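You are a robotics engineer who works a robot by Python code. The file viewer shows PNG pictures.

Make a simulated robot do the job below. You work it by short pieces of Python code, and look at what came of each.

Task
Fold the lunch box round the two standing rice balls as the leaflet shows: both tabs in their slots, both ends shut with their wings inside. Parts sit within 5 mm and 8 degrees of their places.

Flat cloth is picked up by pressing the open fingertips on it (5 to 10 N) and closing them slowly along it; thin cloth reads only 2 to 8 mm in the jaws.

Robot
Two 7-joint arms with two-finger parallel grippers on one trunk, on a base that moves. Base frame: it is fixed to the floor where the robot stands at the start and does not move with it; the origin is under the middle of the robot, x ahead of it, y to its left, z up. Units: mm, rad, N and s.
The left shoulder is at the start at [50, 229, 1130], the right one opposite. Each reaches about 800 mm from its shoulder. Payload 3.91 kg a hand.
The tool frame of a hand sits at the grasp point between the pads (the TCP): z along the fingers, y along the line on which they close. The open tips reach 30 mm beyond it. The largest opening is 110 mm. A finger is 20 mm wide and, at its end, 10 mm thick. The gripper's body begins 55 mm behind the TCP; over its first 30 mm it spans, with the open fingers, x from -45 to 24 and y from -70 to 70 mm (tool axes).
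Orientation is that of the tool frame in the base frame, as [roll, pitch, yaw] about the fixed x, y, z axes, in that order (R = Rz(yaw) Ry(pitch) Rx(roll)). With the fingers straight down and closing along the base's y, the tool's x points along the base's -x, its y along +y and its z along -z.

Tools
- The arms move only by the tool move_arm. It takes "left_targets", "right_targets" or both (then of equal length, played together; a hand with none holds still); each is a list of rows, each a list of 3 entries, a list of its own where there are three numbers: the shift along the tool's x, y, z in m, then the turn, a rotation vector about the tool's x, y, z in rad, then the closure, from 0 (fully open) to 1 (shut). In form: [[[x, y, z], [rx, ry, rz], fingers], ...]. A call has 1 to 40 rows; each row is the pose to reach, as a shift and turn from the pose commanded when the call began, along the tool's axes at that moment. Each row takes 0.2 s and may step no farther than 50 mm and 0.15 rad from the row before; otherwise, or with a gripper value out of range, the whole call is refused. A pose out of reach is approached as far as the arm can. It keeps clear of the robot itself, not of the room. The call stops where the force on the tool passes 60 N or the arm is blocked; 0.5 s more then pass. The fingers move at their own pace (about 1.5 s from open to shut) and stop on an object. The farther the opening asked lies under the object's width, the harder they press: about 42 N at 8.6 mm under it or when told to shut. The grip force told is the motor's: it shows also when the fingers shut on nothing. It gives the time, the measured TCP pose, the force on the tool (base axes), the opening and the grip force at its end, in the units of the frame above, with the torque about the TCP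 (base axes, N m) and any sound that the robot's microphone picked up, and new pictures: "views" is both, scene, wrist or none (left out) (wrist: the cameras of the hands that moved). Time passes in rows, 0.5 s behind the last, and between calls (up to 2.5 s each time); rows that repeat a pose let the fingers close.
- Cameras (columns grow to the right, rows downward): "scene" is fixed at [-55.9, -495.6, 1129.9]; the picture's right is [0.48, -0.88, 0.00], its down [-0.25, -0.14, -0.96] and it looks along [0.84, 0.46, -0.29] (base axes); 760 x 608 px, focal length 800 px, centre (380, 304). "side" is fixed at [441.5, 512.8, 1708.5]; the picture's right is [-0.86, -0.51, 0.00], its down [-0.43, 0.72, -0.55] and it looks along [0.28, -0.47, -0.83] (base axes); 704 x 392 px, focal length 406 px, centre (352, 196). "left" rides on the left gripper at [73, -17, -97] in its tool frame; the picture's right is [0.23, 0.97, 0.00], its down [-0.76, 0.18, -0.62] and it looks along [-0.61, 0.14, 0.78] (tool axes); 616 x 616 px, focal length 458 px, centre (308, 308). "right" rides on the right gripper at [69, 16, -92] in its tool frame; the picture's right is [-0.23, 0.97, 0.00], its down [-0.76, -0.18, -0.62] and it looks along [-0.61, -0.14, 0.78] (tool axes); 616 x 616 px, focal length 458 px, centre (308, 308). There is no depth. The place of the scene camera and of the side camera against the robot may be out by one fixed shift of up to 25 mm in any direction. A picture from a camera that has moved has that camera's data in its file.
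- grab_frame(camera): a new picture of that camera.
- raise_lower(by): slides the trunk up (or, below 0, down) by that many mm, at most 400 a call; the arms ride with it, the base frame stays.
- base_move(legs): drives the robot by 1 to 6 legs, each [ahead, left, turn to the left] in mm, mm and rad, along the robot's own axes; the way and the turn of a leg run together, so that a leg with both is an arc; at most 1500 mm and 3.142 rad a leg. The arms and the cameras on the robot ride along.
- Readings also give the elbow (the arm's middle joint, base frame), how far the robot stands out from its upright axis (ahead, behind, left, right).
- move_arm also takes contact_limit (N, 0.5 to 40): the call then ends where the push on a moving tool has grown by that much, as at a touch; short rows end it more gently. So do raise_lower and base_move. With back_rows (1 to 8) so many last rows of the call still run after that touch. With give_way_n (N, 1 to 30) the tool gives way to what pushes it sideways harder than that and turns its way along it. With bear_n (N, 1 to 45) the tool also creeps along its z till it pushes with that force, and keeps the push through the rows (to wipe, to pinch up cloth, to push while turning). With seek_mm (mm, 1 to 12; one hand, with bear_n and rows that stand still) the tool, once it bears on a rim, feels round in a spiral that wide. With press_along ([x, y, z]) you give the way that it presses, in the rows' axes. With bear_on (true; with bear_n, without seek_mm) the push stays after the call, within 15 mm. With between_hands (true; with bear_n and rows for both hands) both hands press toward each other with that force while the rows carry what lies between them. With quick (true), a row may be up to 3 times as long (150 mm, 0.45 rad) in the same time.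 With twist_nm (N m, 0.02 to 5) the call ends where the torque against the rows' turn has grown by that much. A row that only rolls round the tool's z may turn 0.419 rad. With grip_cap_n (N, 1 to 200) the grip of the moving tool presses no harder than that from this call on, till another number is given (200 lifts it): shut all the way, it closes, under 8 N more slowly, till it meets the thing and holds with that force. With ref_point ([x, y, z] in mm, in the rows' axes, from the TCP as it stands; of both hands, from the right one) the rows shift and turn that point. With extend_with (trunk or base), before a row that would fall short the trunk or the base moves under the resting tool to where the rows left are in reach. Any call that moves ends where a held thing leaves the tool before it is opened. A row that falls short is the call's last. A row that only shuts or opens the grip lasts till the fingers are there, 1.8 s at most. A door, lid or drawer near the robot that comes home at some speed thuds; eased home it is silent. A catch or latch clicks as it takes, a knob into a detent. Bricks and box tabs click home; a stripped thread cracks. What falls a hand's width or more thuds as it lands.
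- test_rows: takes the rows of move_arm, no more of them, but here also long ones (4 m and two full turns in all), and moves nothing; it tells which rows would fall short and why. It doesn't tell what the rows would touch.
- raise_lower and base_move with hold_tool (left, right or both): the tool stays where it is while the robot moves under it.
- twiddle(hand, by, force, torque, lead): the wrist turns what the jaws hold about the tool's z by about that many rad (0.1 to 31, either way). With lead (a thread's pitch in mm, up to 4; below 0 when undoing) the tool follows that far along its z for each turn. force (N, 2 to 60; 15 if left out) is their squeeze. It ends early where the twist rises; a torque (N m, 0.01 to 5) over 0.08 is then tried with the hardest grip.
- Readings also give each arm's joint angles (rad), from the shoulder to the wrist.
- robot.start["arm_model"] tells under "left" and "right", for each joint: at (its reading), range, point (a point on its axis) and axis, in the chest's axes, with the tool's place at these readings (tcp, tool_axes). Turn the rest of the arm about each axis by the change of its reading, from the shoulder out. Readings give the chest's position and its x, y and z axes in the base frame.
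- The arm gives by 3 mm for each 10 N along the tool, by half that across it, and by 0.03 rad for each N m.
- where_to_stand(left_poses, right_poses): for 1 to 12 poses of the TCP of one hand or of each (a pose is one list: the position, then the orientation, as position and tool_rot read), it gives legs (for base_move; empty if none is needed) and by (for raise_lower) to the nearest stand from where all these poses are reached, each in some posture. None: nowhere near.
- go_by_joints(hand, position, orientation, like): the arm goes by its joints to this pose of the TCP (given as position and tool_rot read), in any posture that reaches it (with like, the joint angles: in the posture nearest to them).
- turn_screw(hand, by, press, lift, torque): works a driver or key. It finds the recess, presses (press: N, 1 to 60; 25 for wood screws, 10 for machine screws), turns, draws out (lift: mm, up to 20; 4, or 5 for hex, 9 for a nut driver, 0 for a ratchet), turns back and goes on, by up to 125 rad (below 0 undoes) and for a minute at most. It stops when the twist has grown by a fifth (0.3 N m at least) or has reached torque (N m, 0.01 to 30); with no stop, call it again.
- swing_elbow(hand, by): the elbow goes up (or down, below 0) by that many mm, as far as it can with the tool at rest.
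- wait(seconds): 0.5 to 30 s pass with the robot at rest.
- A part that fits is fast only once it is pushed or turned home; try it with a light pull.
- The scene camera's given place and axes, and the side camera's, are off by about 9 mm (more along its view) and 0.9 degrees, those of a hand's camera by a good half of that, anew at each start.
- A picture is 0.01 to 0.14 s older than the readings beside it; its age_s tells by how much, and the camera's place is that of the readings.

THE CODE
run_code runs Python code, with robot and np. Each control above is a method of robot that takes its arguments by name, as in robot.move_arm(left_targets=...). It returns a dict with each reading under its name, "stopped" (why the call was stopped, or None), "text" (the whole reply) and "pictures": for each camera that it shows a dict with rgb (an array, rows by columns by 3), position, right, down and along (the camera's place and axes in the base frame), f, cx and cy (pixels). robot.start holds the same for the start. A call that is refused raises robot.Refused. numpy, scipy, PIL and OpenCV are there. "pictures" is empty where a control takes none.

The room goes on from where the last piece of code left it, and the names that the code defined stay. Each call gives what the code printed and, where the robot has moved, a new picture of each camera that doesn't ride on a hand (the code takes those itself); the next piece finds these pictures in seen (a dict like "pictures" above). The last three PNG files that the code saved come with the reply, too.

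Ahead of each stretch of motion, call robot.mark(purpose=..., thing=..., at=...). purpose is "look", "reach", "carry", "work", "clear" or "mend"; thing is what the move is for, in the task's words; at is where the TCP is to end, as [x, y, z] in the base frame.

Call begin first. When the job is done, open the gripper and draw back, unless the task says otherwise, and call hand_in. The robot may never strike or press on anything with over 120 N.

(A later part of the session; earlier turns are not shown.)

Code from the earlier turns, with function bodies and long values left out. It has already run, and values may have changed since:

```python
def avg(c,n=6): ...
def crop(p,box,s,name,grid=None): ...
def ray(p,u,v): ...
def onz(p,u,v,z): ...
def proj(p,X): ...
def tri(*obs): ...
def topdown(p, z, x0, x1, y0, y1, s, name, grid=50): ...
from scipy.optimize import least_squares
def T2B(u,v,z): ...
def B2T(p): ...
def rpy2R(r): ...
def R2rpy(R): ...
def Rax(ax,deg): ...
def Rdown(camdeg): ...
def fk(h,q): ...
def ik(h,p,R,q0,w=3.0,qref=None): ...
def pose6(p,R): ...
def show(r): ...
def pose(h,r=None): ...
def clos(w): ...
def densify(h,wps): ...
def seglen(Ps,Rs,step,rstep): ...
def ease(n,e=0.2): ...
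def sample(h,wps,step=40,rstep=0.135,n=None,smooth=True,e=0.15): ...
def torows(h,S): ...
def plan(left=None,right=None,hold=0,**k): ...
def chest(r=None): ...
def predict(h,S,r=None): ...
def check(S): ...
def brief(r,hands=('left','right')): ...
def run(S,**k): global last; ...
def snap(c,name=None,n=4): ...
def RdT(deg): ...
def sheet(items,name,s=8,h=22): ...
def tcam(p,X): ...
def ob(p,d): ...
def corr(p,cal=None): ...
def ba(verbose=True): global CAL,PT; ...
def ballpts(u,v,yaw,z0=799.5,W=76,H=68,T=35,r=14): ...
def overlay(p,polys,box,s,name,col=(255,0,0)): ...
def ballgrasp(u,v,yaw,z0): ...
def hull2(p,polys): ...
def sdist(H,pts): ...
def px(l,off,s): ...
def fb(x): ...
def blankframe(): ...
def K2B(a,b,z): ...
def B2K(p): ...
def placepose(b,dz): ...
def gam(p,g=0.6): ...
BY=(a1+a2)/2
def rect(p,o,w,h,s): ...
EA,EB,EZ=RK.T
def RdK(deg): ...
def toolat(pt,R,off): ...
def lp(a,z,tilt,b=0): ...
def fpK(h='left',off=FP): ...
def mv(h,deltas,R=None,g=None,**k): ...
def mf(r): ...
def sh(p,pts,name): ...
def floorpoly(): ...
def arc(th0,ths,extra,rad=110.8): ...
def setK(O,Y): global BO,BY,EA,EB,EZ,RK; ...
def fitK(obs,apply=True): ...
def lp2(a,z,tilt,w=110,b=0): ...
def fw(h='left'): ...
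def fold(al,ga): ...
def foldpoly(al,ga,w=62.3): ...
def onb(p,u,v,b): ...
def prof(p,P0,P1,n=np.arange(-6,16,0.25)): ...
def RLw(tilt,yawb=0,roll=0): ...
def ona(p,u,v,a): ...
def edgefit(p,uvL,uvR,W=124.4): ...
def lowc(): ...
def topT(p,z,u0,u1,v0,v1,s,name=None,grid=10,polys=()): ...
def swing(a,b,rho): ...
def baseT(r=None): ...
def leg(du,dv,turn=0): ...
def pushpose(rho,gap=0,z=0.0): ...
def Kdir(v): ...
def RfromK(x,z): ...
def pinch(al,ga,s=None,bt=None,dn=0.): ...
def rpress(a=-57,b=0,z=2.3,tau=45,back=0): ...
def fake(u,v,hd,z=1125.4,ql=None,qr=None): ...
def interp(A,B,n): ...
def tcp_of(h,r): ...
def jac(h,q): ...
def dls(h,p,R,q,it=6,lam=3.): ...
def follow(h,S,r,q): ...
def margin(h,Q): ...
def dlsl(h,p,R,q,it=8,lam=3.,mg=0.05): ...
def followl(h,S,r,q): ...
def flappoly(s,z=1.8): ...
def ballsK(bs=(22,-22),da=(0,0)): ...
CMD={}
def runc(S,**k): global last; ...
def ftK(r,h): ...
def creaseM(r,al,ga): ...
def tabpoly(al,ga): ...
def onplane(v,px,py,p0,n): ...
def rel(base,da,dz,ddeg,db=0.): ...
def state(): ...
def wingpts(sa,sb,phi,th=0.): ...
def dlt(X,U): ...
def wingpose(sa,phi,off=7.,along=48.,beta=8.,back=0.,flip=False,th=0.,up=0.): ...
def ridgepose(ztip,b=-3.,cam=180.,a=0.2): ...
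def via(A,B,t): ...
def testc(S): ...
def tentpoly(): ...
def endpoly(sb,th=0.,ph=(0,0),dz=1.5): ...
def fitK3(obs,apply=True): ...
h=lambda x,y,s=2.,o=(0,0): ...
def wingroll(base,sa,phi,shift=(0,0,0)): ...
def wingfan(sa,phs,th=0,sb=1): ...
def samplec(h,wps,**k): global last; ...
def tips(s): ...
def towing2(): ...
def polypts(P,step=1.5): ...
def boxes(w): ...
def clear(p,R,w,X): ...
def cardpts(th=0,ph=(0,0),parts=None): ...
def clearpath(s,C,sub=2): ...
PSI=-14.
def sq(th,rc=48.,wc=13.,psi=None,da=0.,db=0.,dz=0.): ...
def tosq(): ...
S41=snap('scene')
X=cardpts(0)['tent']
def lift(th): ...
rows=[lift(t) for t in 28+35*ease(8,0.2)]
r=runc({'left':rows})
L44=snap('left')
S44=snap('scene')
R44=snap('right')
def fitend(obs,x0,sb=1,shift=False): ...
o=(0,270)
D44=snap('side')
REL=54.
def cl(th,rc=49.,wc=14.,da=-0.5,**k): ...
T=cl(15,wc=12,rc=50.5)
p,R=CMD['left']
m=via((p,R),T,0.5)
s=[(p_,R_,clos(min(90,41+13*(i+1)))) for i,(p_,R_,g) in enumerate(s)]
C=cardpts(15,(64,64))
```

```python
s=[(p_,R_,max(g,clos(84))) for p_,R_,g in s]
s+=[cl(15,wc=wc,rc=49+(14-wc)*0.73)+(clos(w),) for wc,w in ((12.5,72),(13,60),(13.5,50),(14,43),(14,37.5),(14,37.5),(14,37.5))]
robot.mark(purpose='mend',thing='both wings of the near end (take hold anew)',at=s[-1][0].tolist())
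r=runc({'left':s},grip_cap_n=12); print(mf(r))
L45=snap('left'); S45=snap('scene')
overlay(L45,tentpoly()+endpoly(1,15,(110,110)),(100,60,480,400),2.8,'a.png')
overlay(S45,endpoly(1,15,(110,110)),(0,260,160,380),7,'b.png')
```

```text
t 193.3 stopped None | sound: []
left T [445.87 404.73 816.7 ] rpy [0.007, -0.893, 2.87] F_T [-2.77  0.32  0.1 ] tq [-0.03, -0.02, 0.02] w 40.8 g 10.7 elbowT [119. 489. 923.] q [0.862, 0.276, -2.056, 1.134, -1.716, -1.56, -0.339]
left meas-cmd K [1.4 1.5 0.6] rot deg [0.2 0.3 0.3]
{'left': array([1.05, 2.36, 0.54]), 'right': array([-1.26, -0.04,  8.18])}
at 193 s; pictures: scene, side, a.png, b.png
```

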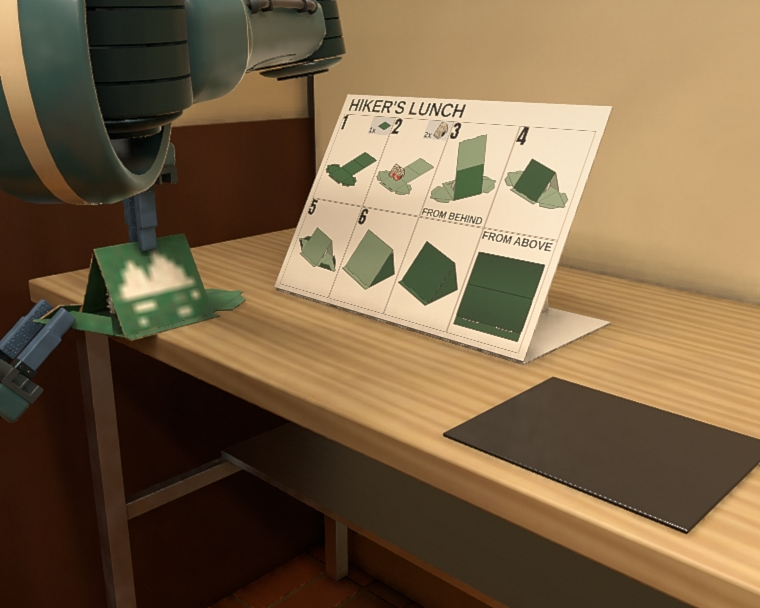

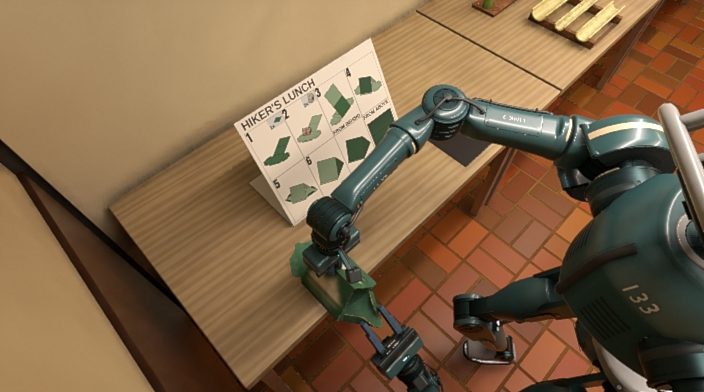

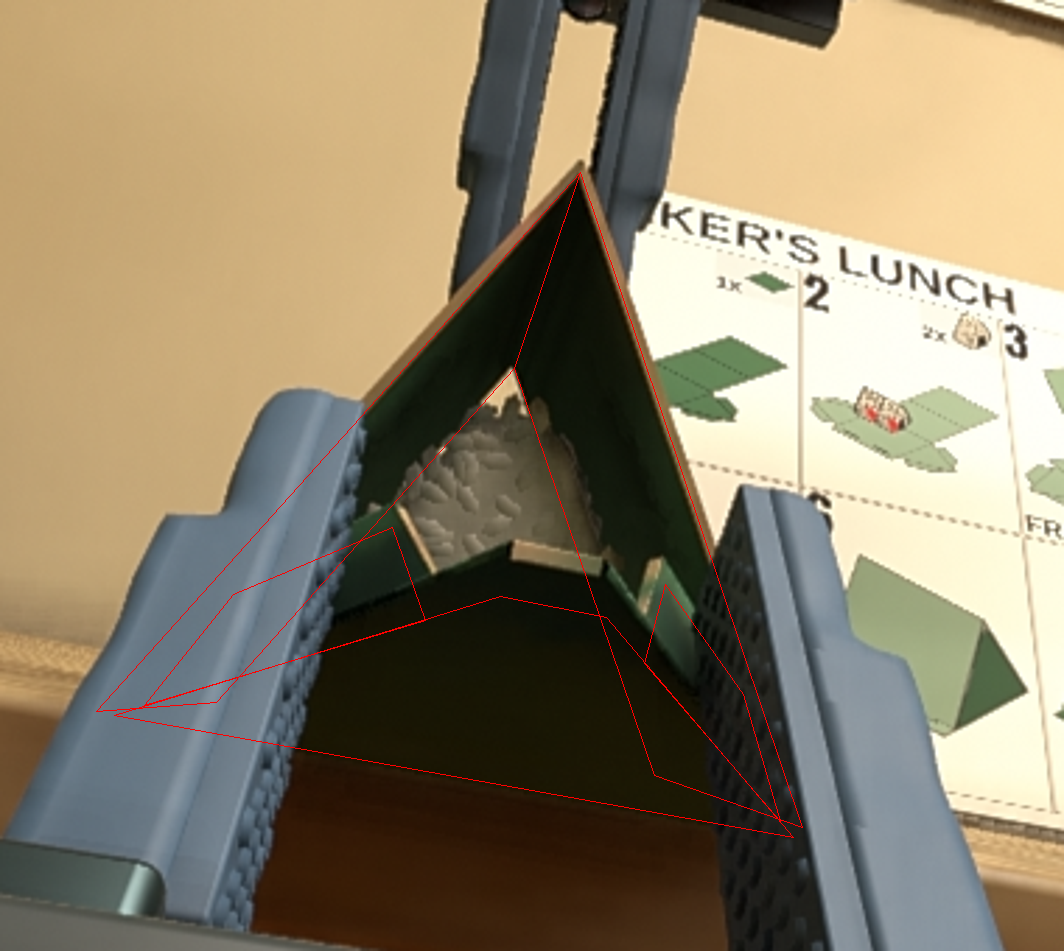

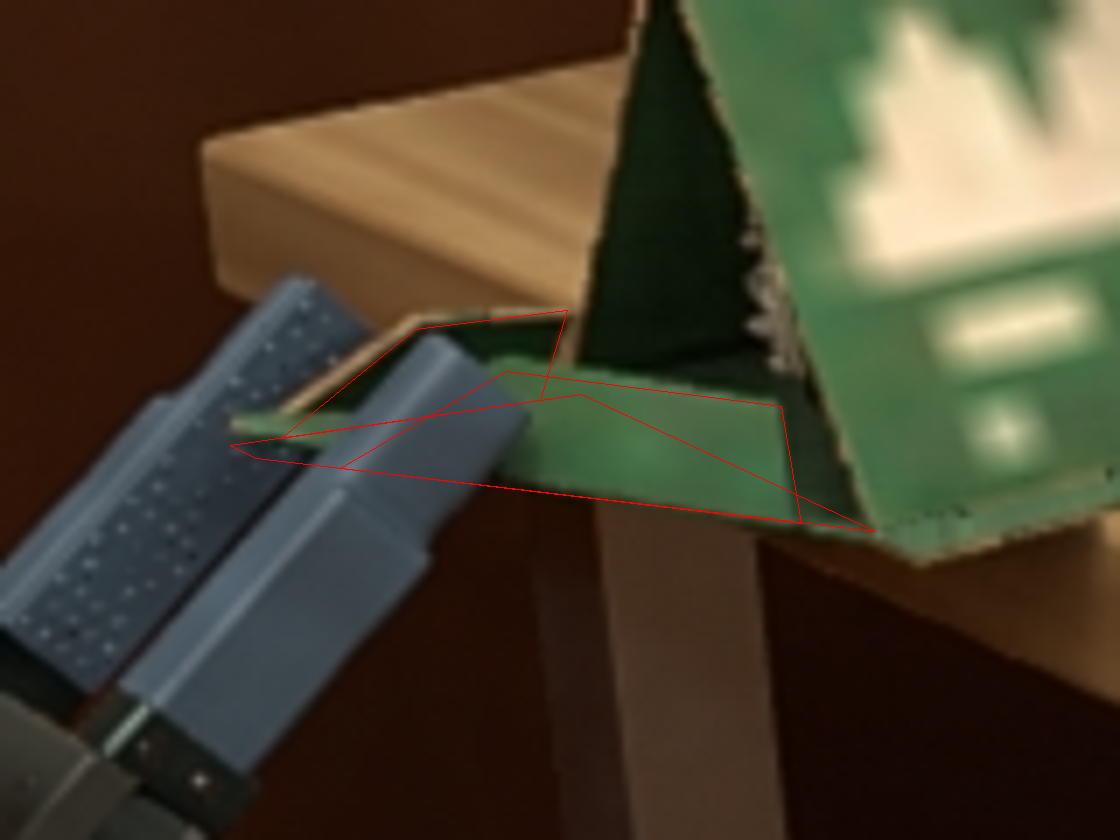

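```python
o=(100,60)
fitend([(L45,('t',1),h(512,549,2.8,o)),(L45,('t',-1),h(601,567,2.8,o)),(L45,(1,1),h(400,507,2.8,o)),(L45,(-1,1),h(657,560,2.8,o)),(L45,(1,0),h(434,571,2.8,o))],[18,110,110],shift=True)
robot.mark(purpose='work',thing='near end (fold up, wings inside)',at=cl(60)[0].tolist())
rows=[cl(t,rc=49-0.4*(t-15)/25)+(clos(37.5),) for t in 15+25*ease(6,0.2)]
r=runc({'left':rows+[rows[-1]]*2}); print(mf(r))
L46=snap('left'); S46=snap('scene'); R46=snap('right')
overlay(L46,tentpoly()+endpoly(1,43,(110,110)),(100,60,480,400),2.8,'a.png')
overlay(S46,endpoly(1,43,(110,110)),(0,250,160,370),7,'b.png'); crop(S46,(0,250,160,370),7,'c.png')
```

```text
th,phi-,phi+ [ 18.8 111.7 111.1   0.3  -0.8] res [-0.5 -0.7  0.9 -0.3 -0.4  0.4  0.3  0.7 -0.3  0.5]
t 195.1 stopped None | sound: []
left T [460.79 403.32 848.4 ] rpy [-0.006, -1.333, 2.881] F_T [-1.86 -0.38  2.1 ] tq [0.0, -0.01, 0.04] w 39.3 g 8.8 elbowT [ 89. 549. 987.] q [1.087, 0.497, -2.079, 1.658, -1.382, -1.094, -0.639]
left meas-cmd K [0.3 0.1 3. ] rot deg [ 0.4 -0.1  0.3]
{'left': array([0.37, 3.05, 2.67]), 'right': array([-1.09, -1.13,  8.92])}
at 195 s; pictures: scene, side, a.png, b.png, c.png
```

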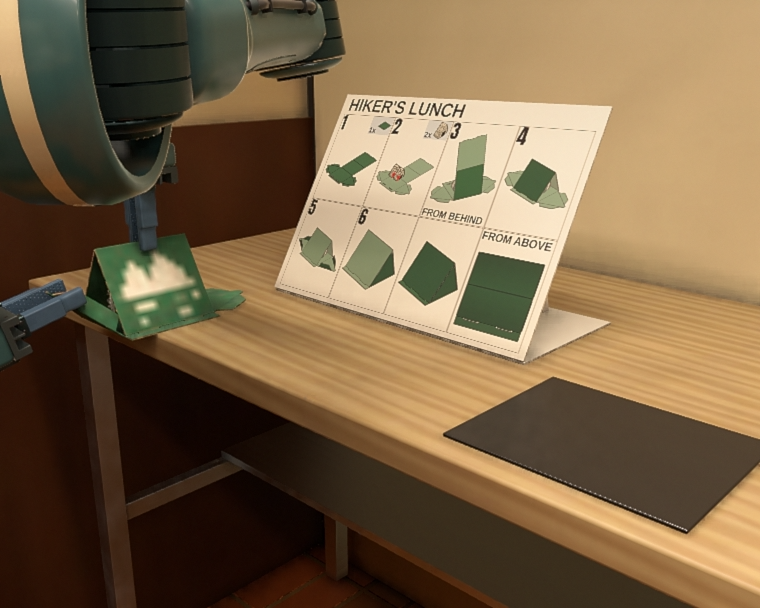

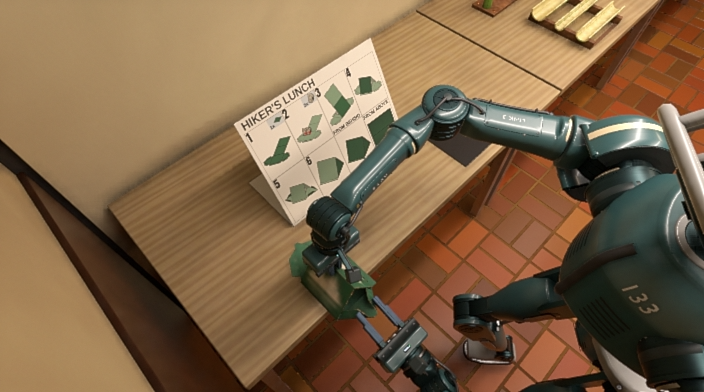

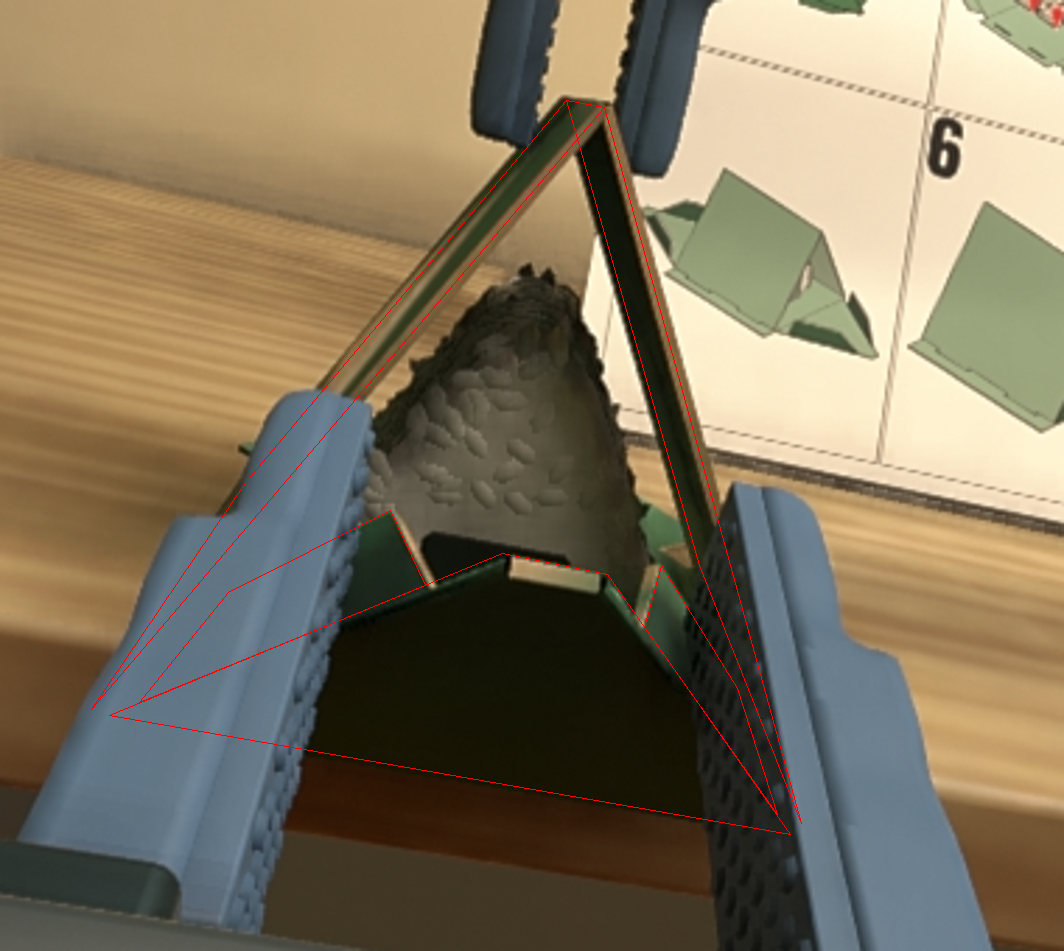

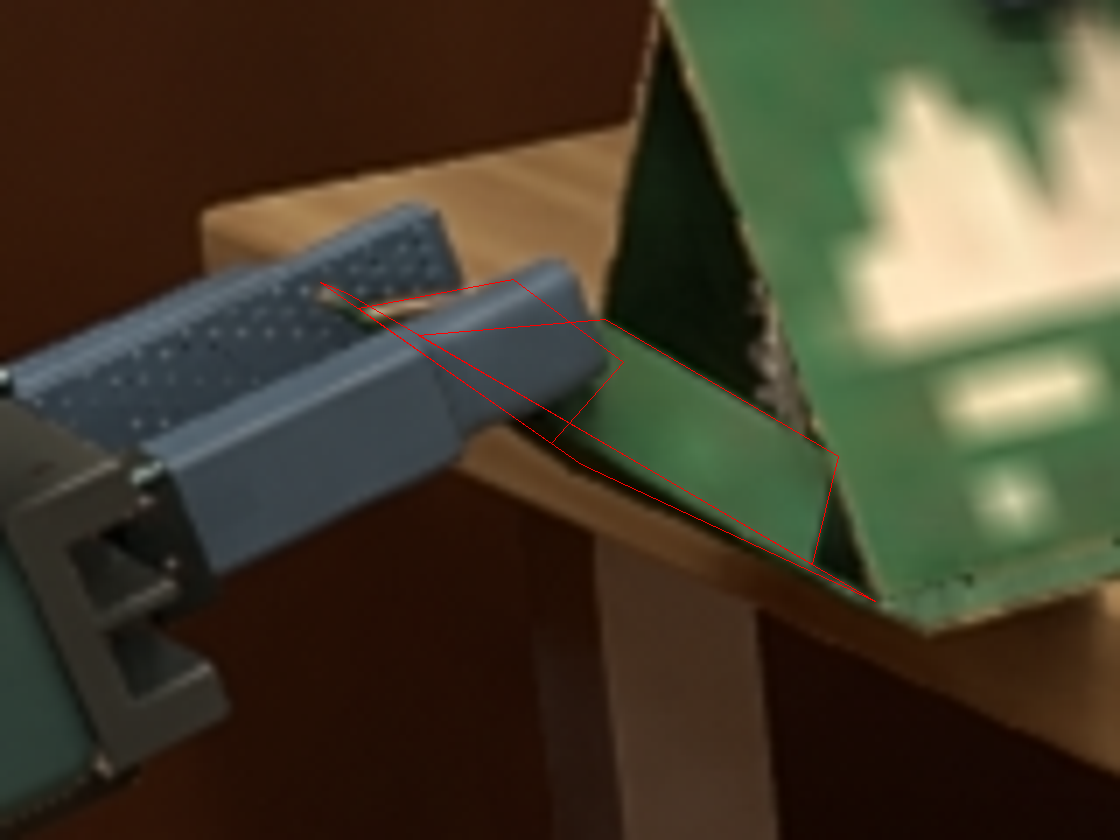

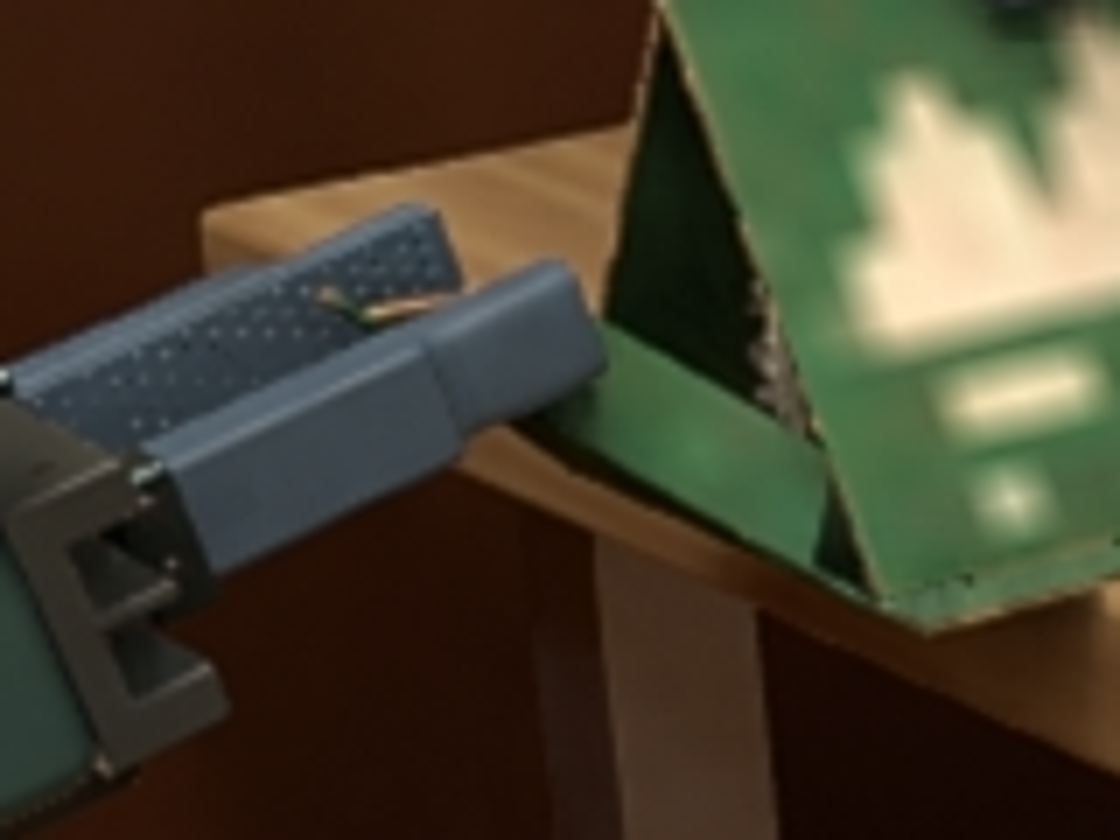

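```python
rows=[cl(t,rc=48.6,db=-0.8*(t-40)/25,dz=-0.6*(t-40)/25)+(clos(37.5),) for t in 40+25*ease(6,0.2)]
print([round(clear(p,R,39,cardpts(0)['tent']),1) for p,R,g in rows])
r=runc({'left':rows+[rows[-1]]*2}); print(mf(r))
L47=snap('left'); S47=snap('scene'); R47=snap('right')
overlay(L47,tentpoly()+endpoly(1,66,(110,110)),(100,60,480,400),2.8,'a.png')
crop(S47,(0,240,160,360),7,'b.png'); crop(R47,(100,0,450,150),3.4,'c.png')
```

```text
[np.float64(26.0), np.float64(22.0), np.float64(17.9), np.float64(12.6), np.float64(6.8), np.float64(3.6)]
t 197.0 stopped None | sound: []
left T [486.29 402.58 868.7 ] rpy [-3.137, -1.378, -0.277] F_T [-2.33  0.22  5.1 ] tq [-0.01, -0.05, -0.03] w 38.6 g 5.5 elbowT [ 101.  573. 1059.] q [1.368, 0.52, -2.094, 1.888, -0.677, -0.771, -1.026]
left meas-cmd K [ 0.  -0.3  2.8] rot deg [ 0.  -0.1 -0. ]
{'left': array([0.06, 1.61, 4.46]), 'right': array([-1.34, -0.68,  8.31])}
at 197 s; pictures: scene, side, a.png, b.png, c.png
```

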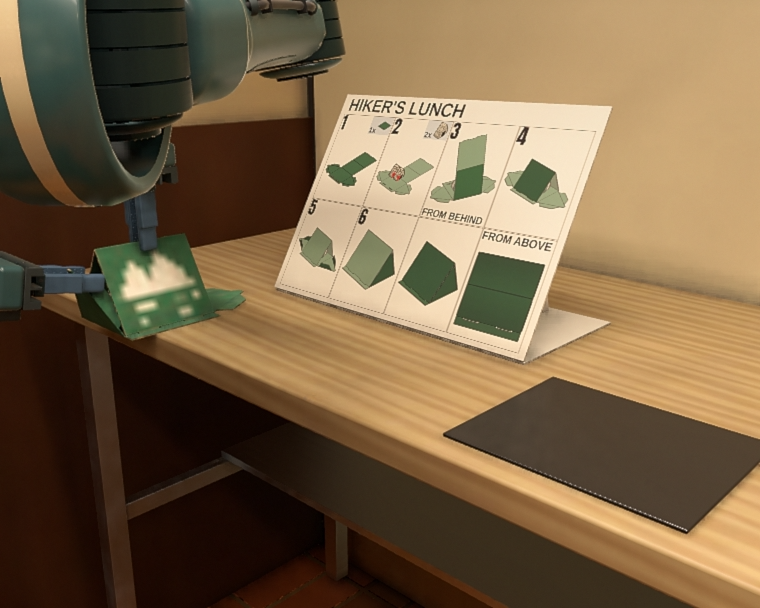

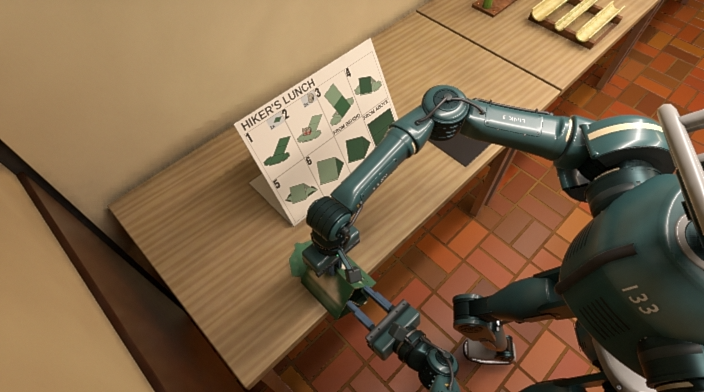

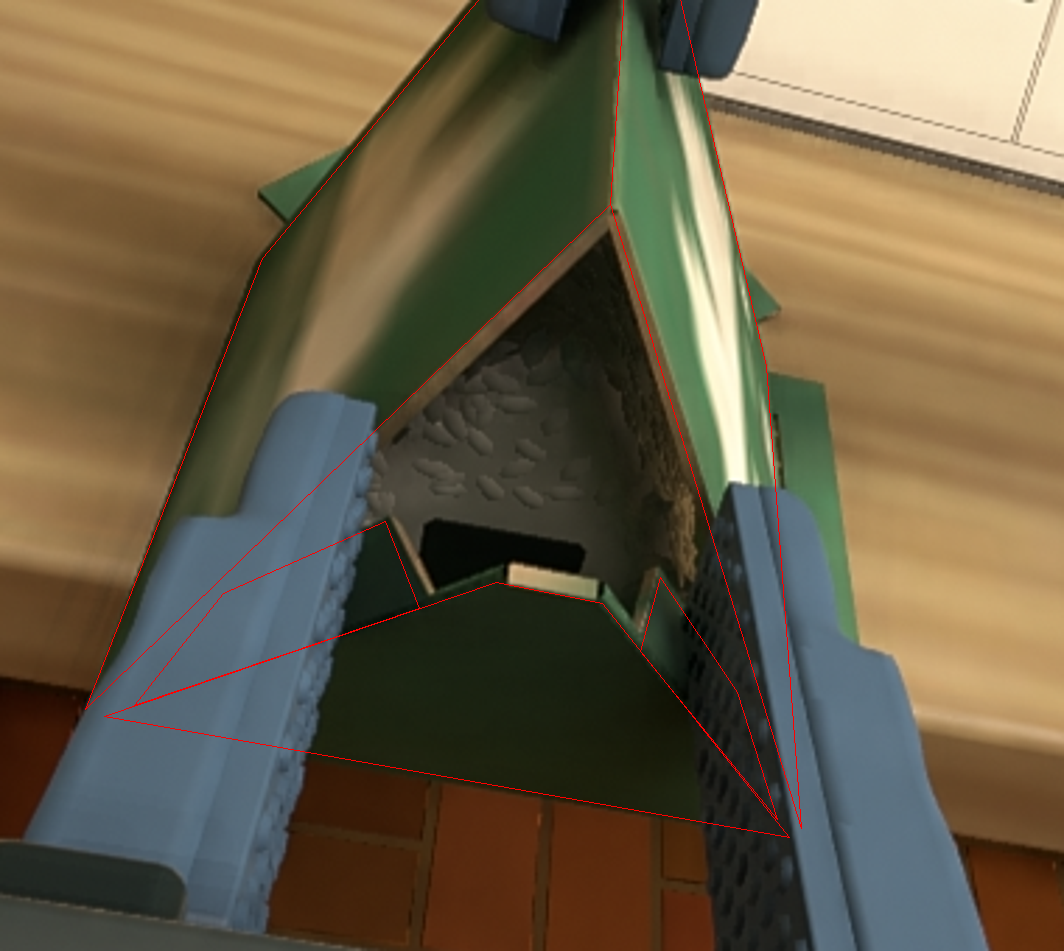

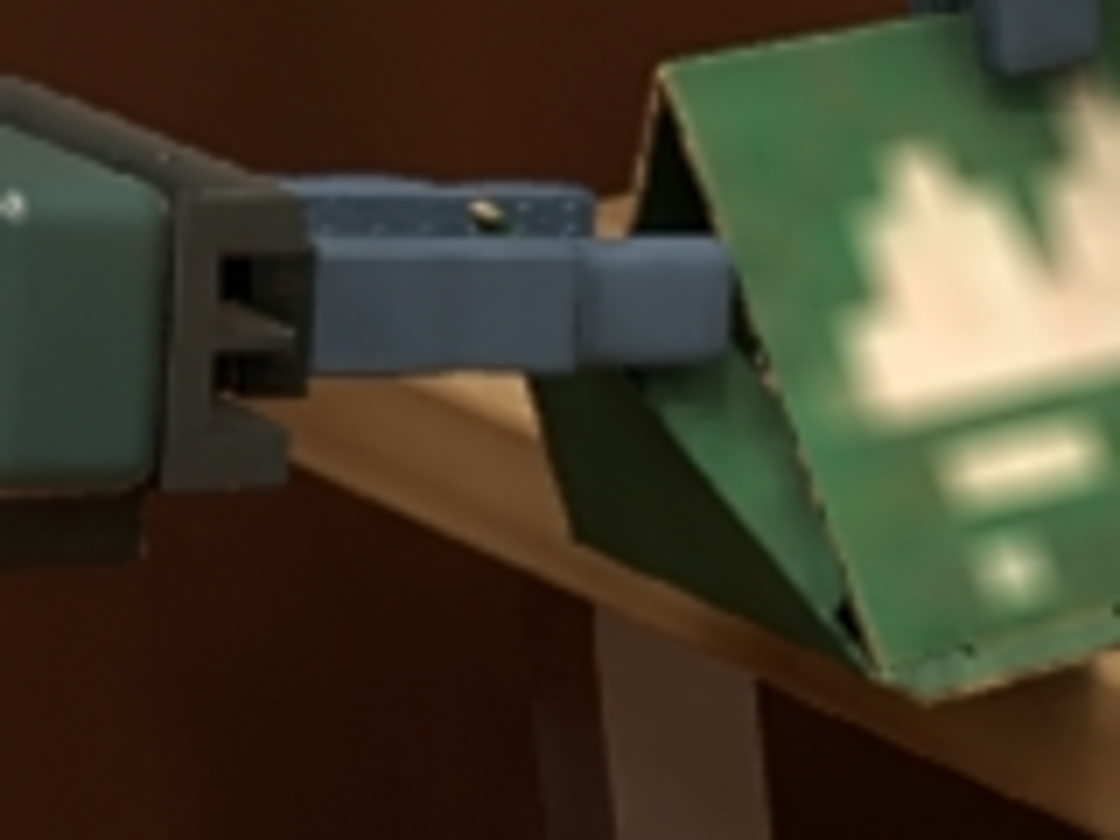

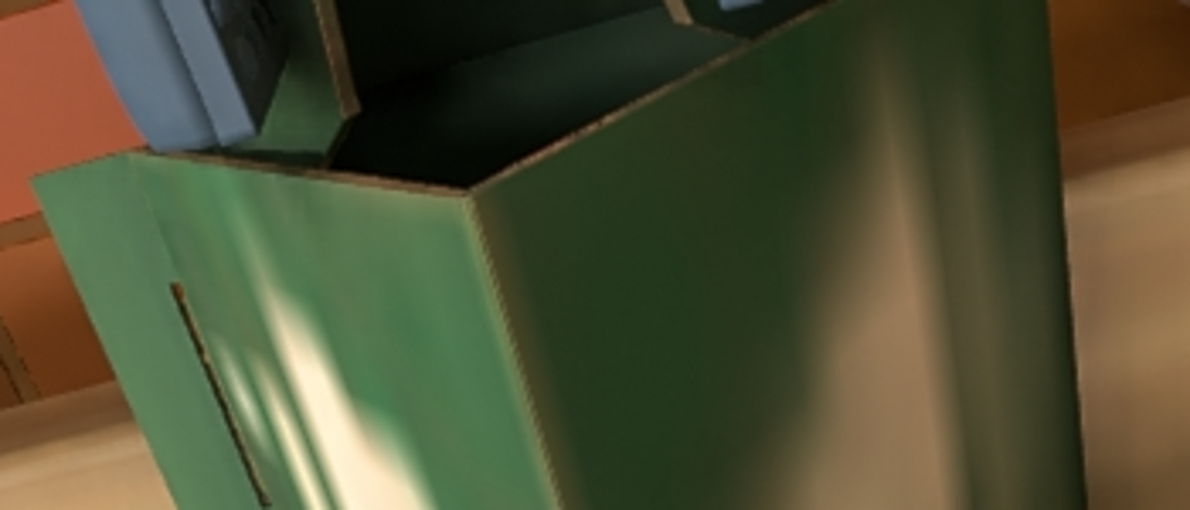

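```python
p,R=CMD['left']
robot.mark(purpose='work',thing='near end (hand its wings over to the walls)',at=p.tolist())
r=runc({'left':[(p,R,clos(52))]}); print(mf(r))
L48=snap('left'); S48=snap('scene'); R48=snap('right')
overlay(L48,tentpoly()+endpoly(1,66,(95,95)),(100,60,480,400),2.8,'a.png')
crop(S48,(0,240,160,360),7,'b.png'); crop(R48,(100,0,450,150),3.4,'c.png')
```

```text
t 198.8 stopped None | sound: []
left T [485.54 403.11 867.1 ] rpy [-3.137, -1.377, -0.275] F_T [ 0.03 -0.1   0.6 ] tq [-0.02, -0.01, 0.02] w 52.3 g 0.0 elbowT [ 101.  573. 1059.] q [1.367, 0.52, -2.096, 1.888, -0.675, -0.771, -1.028]
left meas-cmd K [0.6 0.5 1.2] rot deg [ 0.1 -0.1  0.1]
{'left': array([-0.08,  0.25,  0.51]), 'right': array([-0.95, -1.14,  8.59])}
at 199 s; pictures: scene, side, a.png, b.png, c.png
```

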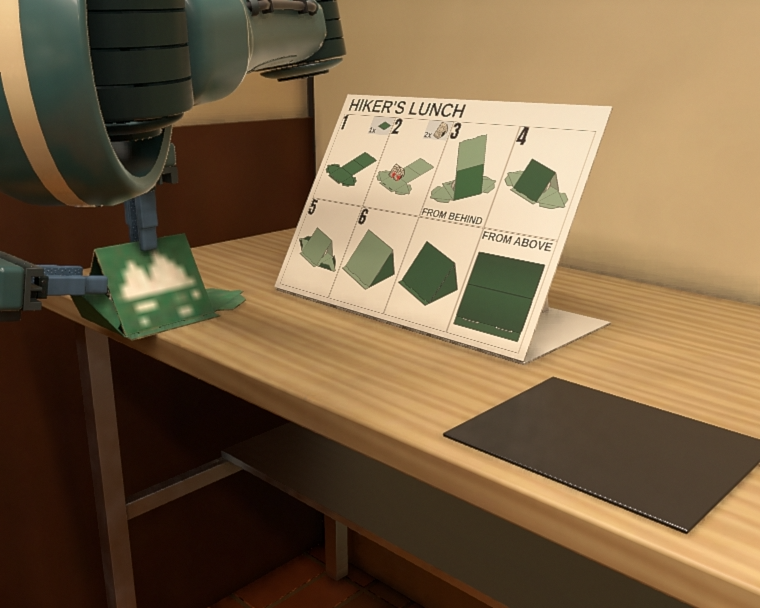

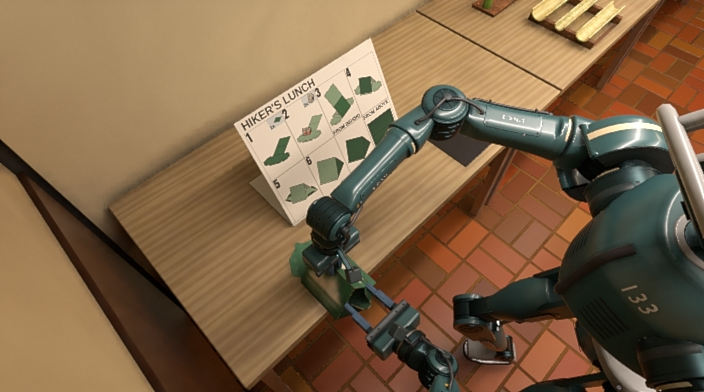

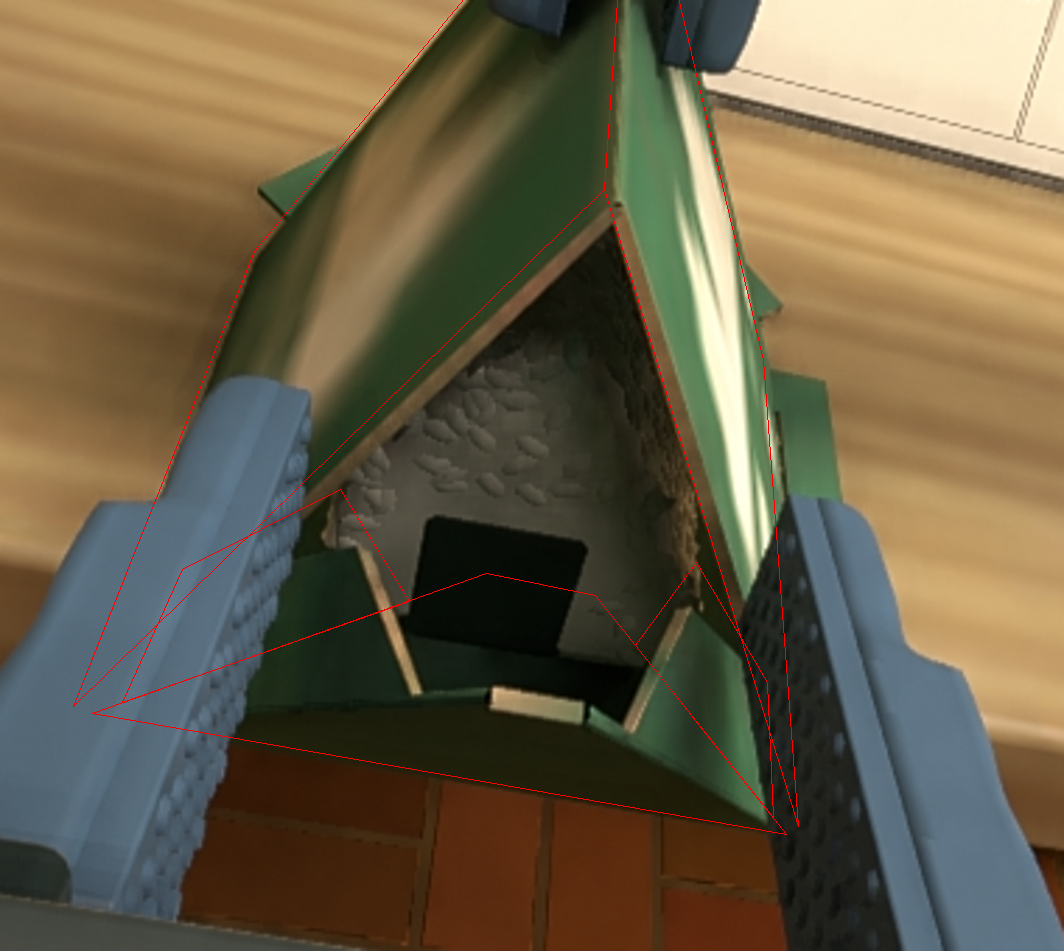

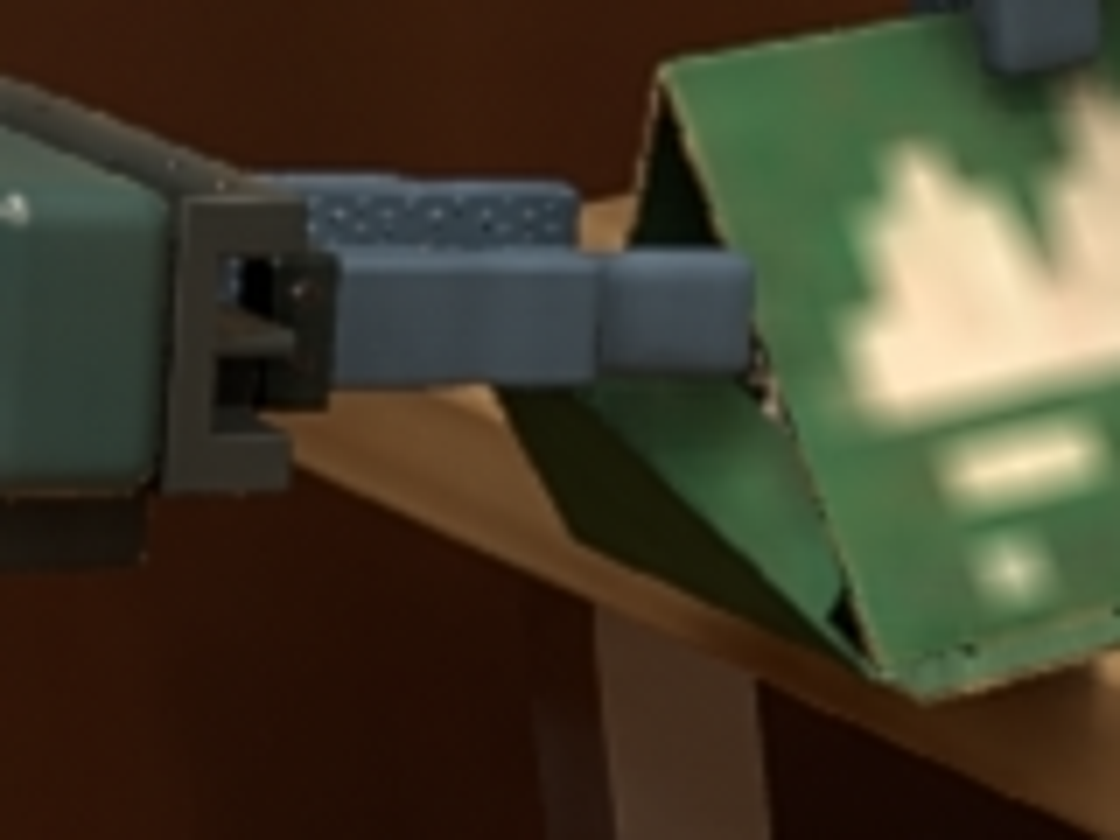

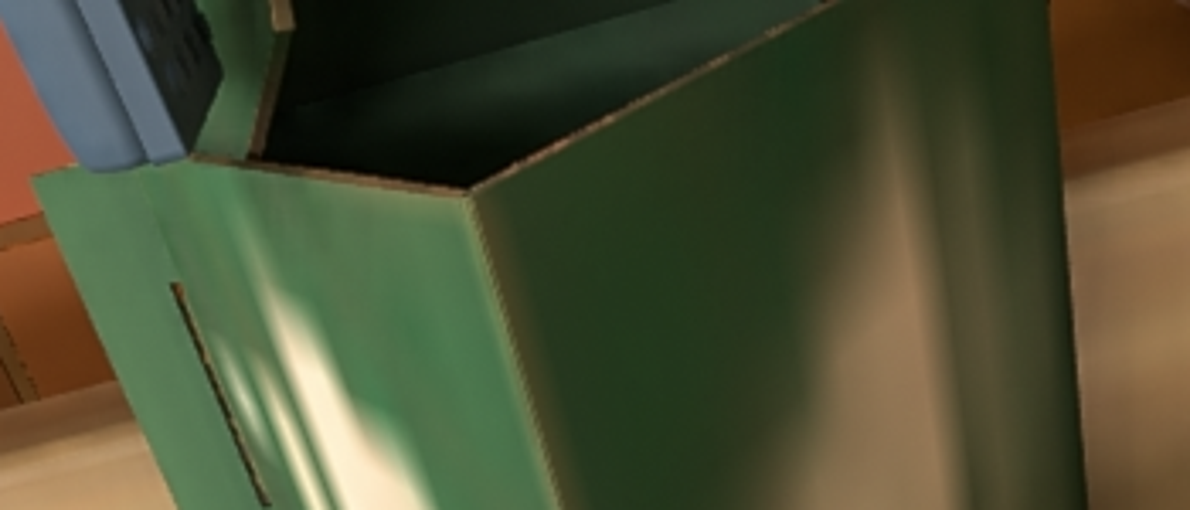

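```python
o=(100,60); o2=(100,0)
fitK3([(R48,(-69.9,62.7,2.3),h(33,178,3.4,o2)),(R48,(0.2,62.3,99.3),h(468,195,3.4,o2)),(L48,(0.2,62.3,99.3),h(619,205,2.8,o)),(L48,(-69.9,-62.7,2.3),h(825,381,2.8,o)),(L48,(61.7,-88.3,2.3),h(259,190,2.8,o)),(L48,(-61.7,-88.3,2.3),h(780,308,2.8,o))])
x=fitend([(L48,('t',1),h(490,698,2.8,o)),(L48,('t',-1),h(584,713,2.8,o)),(L48,(1,1),h(362,547,2.8,o)),(L48,(-1,1),h(692,608,2.8,o)),(L48,(1,0),h(416,692,2.8,o)),(L48,(-1,0),h(630,728,2.8,o))],[58,100,100],shift=True)
def push(th,r_=63.,gap=0.,psi=0.):
    "shut fingertips behind the flap: their upper edge at r_, gap mm off its outer face"
    t=np.radians(th); s_=np.radians(psi); R=RfromK([0,-np.sin(s_),np.cos(s_)],[0,-np.cos(s_),-np.sin(s_)]); w=-0.85-gap
    return toolat(K2B(0,63+r_*np.cos(t)-w*np.sin(t),1.5+r_*np.sin(t)+w*np.cos(t)),R,[9.5,0,30]),R
def topush(th0):
    p,R=CMD['left']; P=push(th0,gap=7); Rm=via((p,R),P,0.5)[1]; t0=B2K(p+R@np.array([0,0,30]))
    s=samplec('left',[(toolat(K2B(0,100,t0[2]-1),Rm,[0,0,30]),Rm,None),(P[0],P[1],None)],n=6,e=0.2)
    ws=[52,50,42,30,16,0]; s=[(p_,R_,clos(w)) for (p_,R_,g),w in zip(s,ws)]
    return s+[(P[0],P[1],1.)]
CMD['left']=(CMD['left'][0]+Kdir([0.5,0.3,1.0]),CMD['left'][1])
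s=topush(57); print(tips(s)); clearpath(s,cardpts(x[0],x[1:3])); clearpath(s,cardpts(x[0]-5,x[1:3]))
```

```text
box [583.36 401.39  88.93] res mm [-2.1 -0.9 -1.2  0.2 -1.4 -2.4 -0.1 -0.5 -1.2 -2.2  0.9 -0.4]
th,phi-,phi+ [ 58.1  99.9 102.9  -1.6  -1.7] res [-0.7 -0.7  0.8 -0.2  0.1 -0.2  0.   0.  -0.9  0.2  0.5  0.8]
[[0, 77, 62], [0, 91, 62], [0, 99, 61], [0, 102, 57], [0, 104, 47], [0, 104, 41], [0, 104, 41]]
flap [6, 4, 4, 1, 4, 8, 8]
w- [3, 4, 4, 2, 4, 10, 10]
w+ [4, 4, 4, 2, 4, 10, 10]
tent [15, 28, 35, 38, 40, 43, 43]
flap [8, 6, 2, -1, -2, 2, 2]
w- [3, 4, 2, -1, -2, 6, 6]
w+ [4, 5, 2, -1, -2, 6, 6]
tent [15, 28, 35, 38, 40, 43, 43]
at 199 s; pictures: none, as the robot has not moved
```

```python
T=B2T(K2B(0,-0.6,0)); setK(T[:2],BY)
def topush(th0):
    p,R=CMD['left']; P=push(th0,r_=65,gap=10); Rm=via((p,R),P,0.5)[1]; t0=B2K(p+R@np.array([0,0,30]))
    s=samplec('left',[(toolat(K2B(0,107,t0[2]-2),Rm,[0,0,30]),Rm,None),(P[0],P[1],None)],n=6,e=0.2)
    ws=[52,50,42,28,14,0]; return [(p_,R_,clos(w)) for (p_,R_,g),w in zip(s,ws)]
s=topush(57); print(tips(s)); clearpath(s,cardpts(x[0]-3,x[1:3]))
s+=[push(57,r_=64,gap=4)+(1.,)]+[push(t)+(1.,) for t in (59,64,70,76,81,85,87,87,87)]
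robot.mark(purpose='work',thing='near end (push shut)',at=push(90)[0].tolist())
r=runc({'left':s}); print(mf(r))
L49=snap('left'); S49=snap('scene'); R49=snap('right')
overlay(L49,tentpoly()+endpoly(1,87,(90,90)),(100,60,480,400),2.8,'a.png')
crop(S49,(40,230,200,350),7,'b.png'); crop(R49,(100,0,450,150),3.4,'c.png')
```

```text
[[0, 80, 62], [0, 96, 62], [0, 106, 60], [0, 107, 57], [0, 107, 47], [0, 108, 41]]
flap [7, 5, 7, 2, 3, 8]
w- [4, 5, 7, 2, 3, 9]
w+ [4, 5, 7, 2, 3, 9]
tent [17, 33, 42, 43, 44, 47]
t 202.4 stopped None | sound: []
left T [487.91 403.1  852.1 ] rpy [2.239, -1.566, 0.634] F_T [ 0.15 -0.58  0.5 ] tq [-0.01, 0.0, -0.01] w 7.9 g 0.1 elbowT [  97.  559. 1017.] q [1.203, 0.506, -2.046, 1.763, -1.042, -0.859, -0.831]
left meas-cmd K [-0.1 -1.1 -2.3] rot deg [0.2 0.2 0.2]
{'left': array([-0.11,  0.63, -0.14]), 'right': array([ 0.11, -1.14,  7.32])}
at 202 s; pictures: scene, side, a.png, b.png, c.png
```

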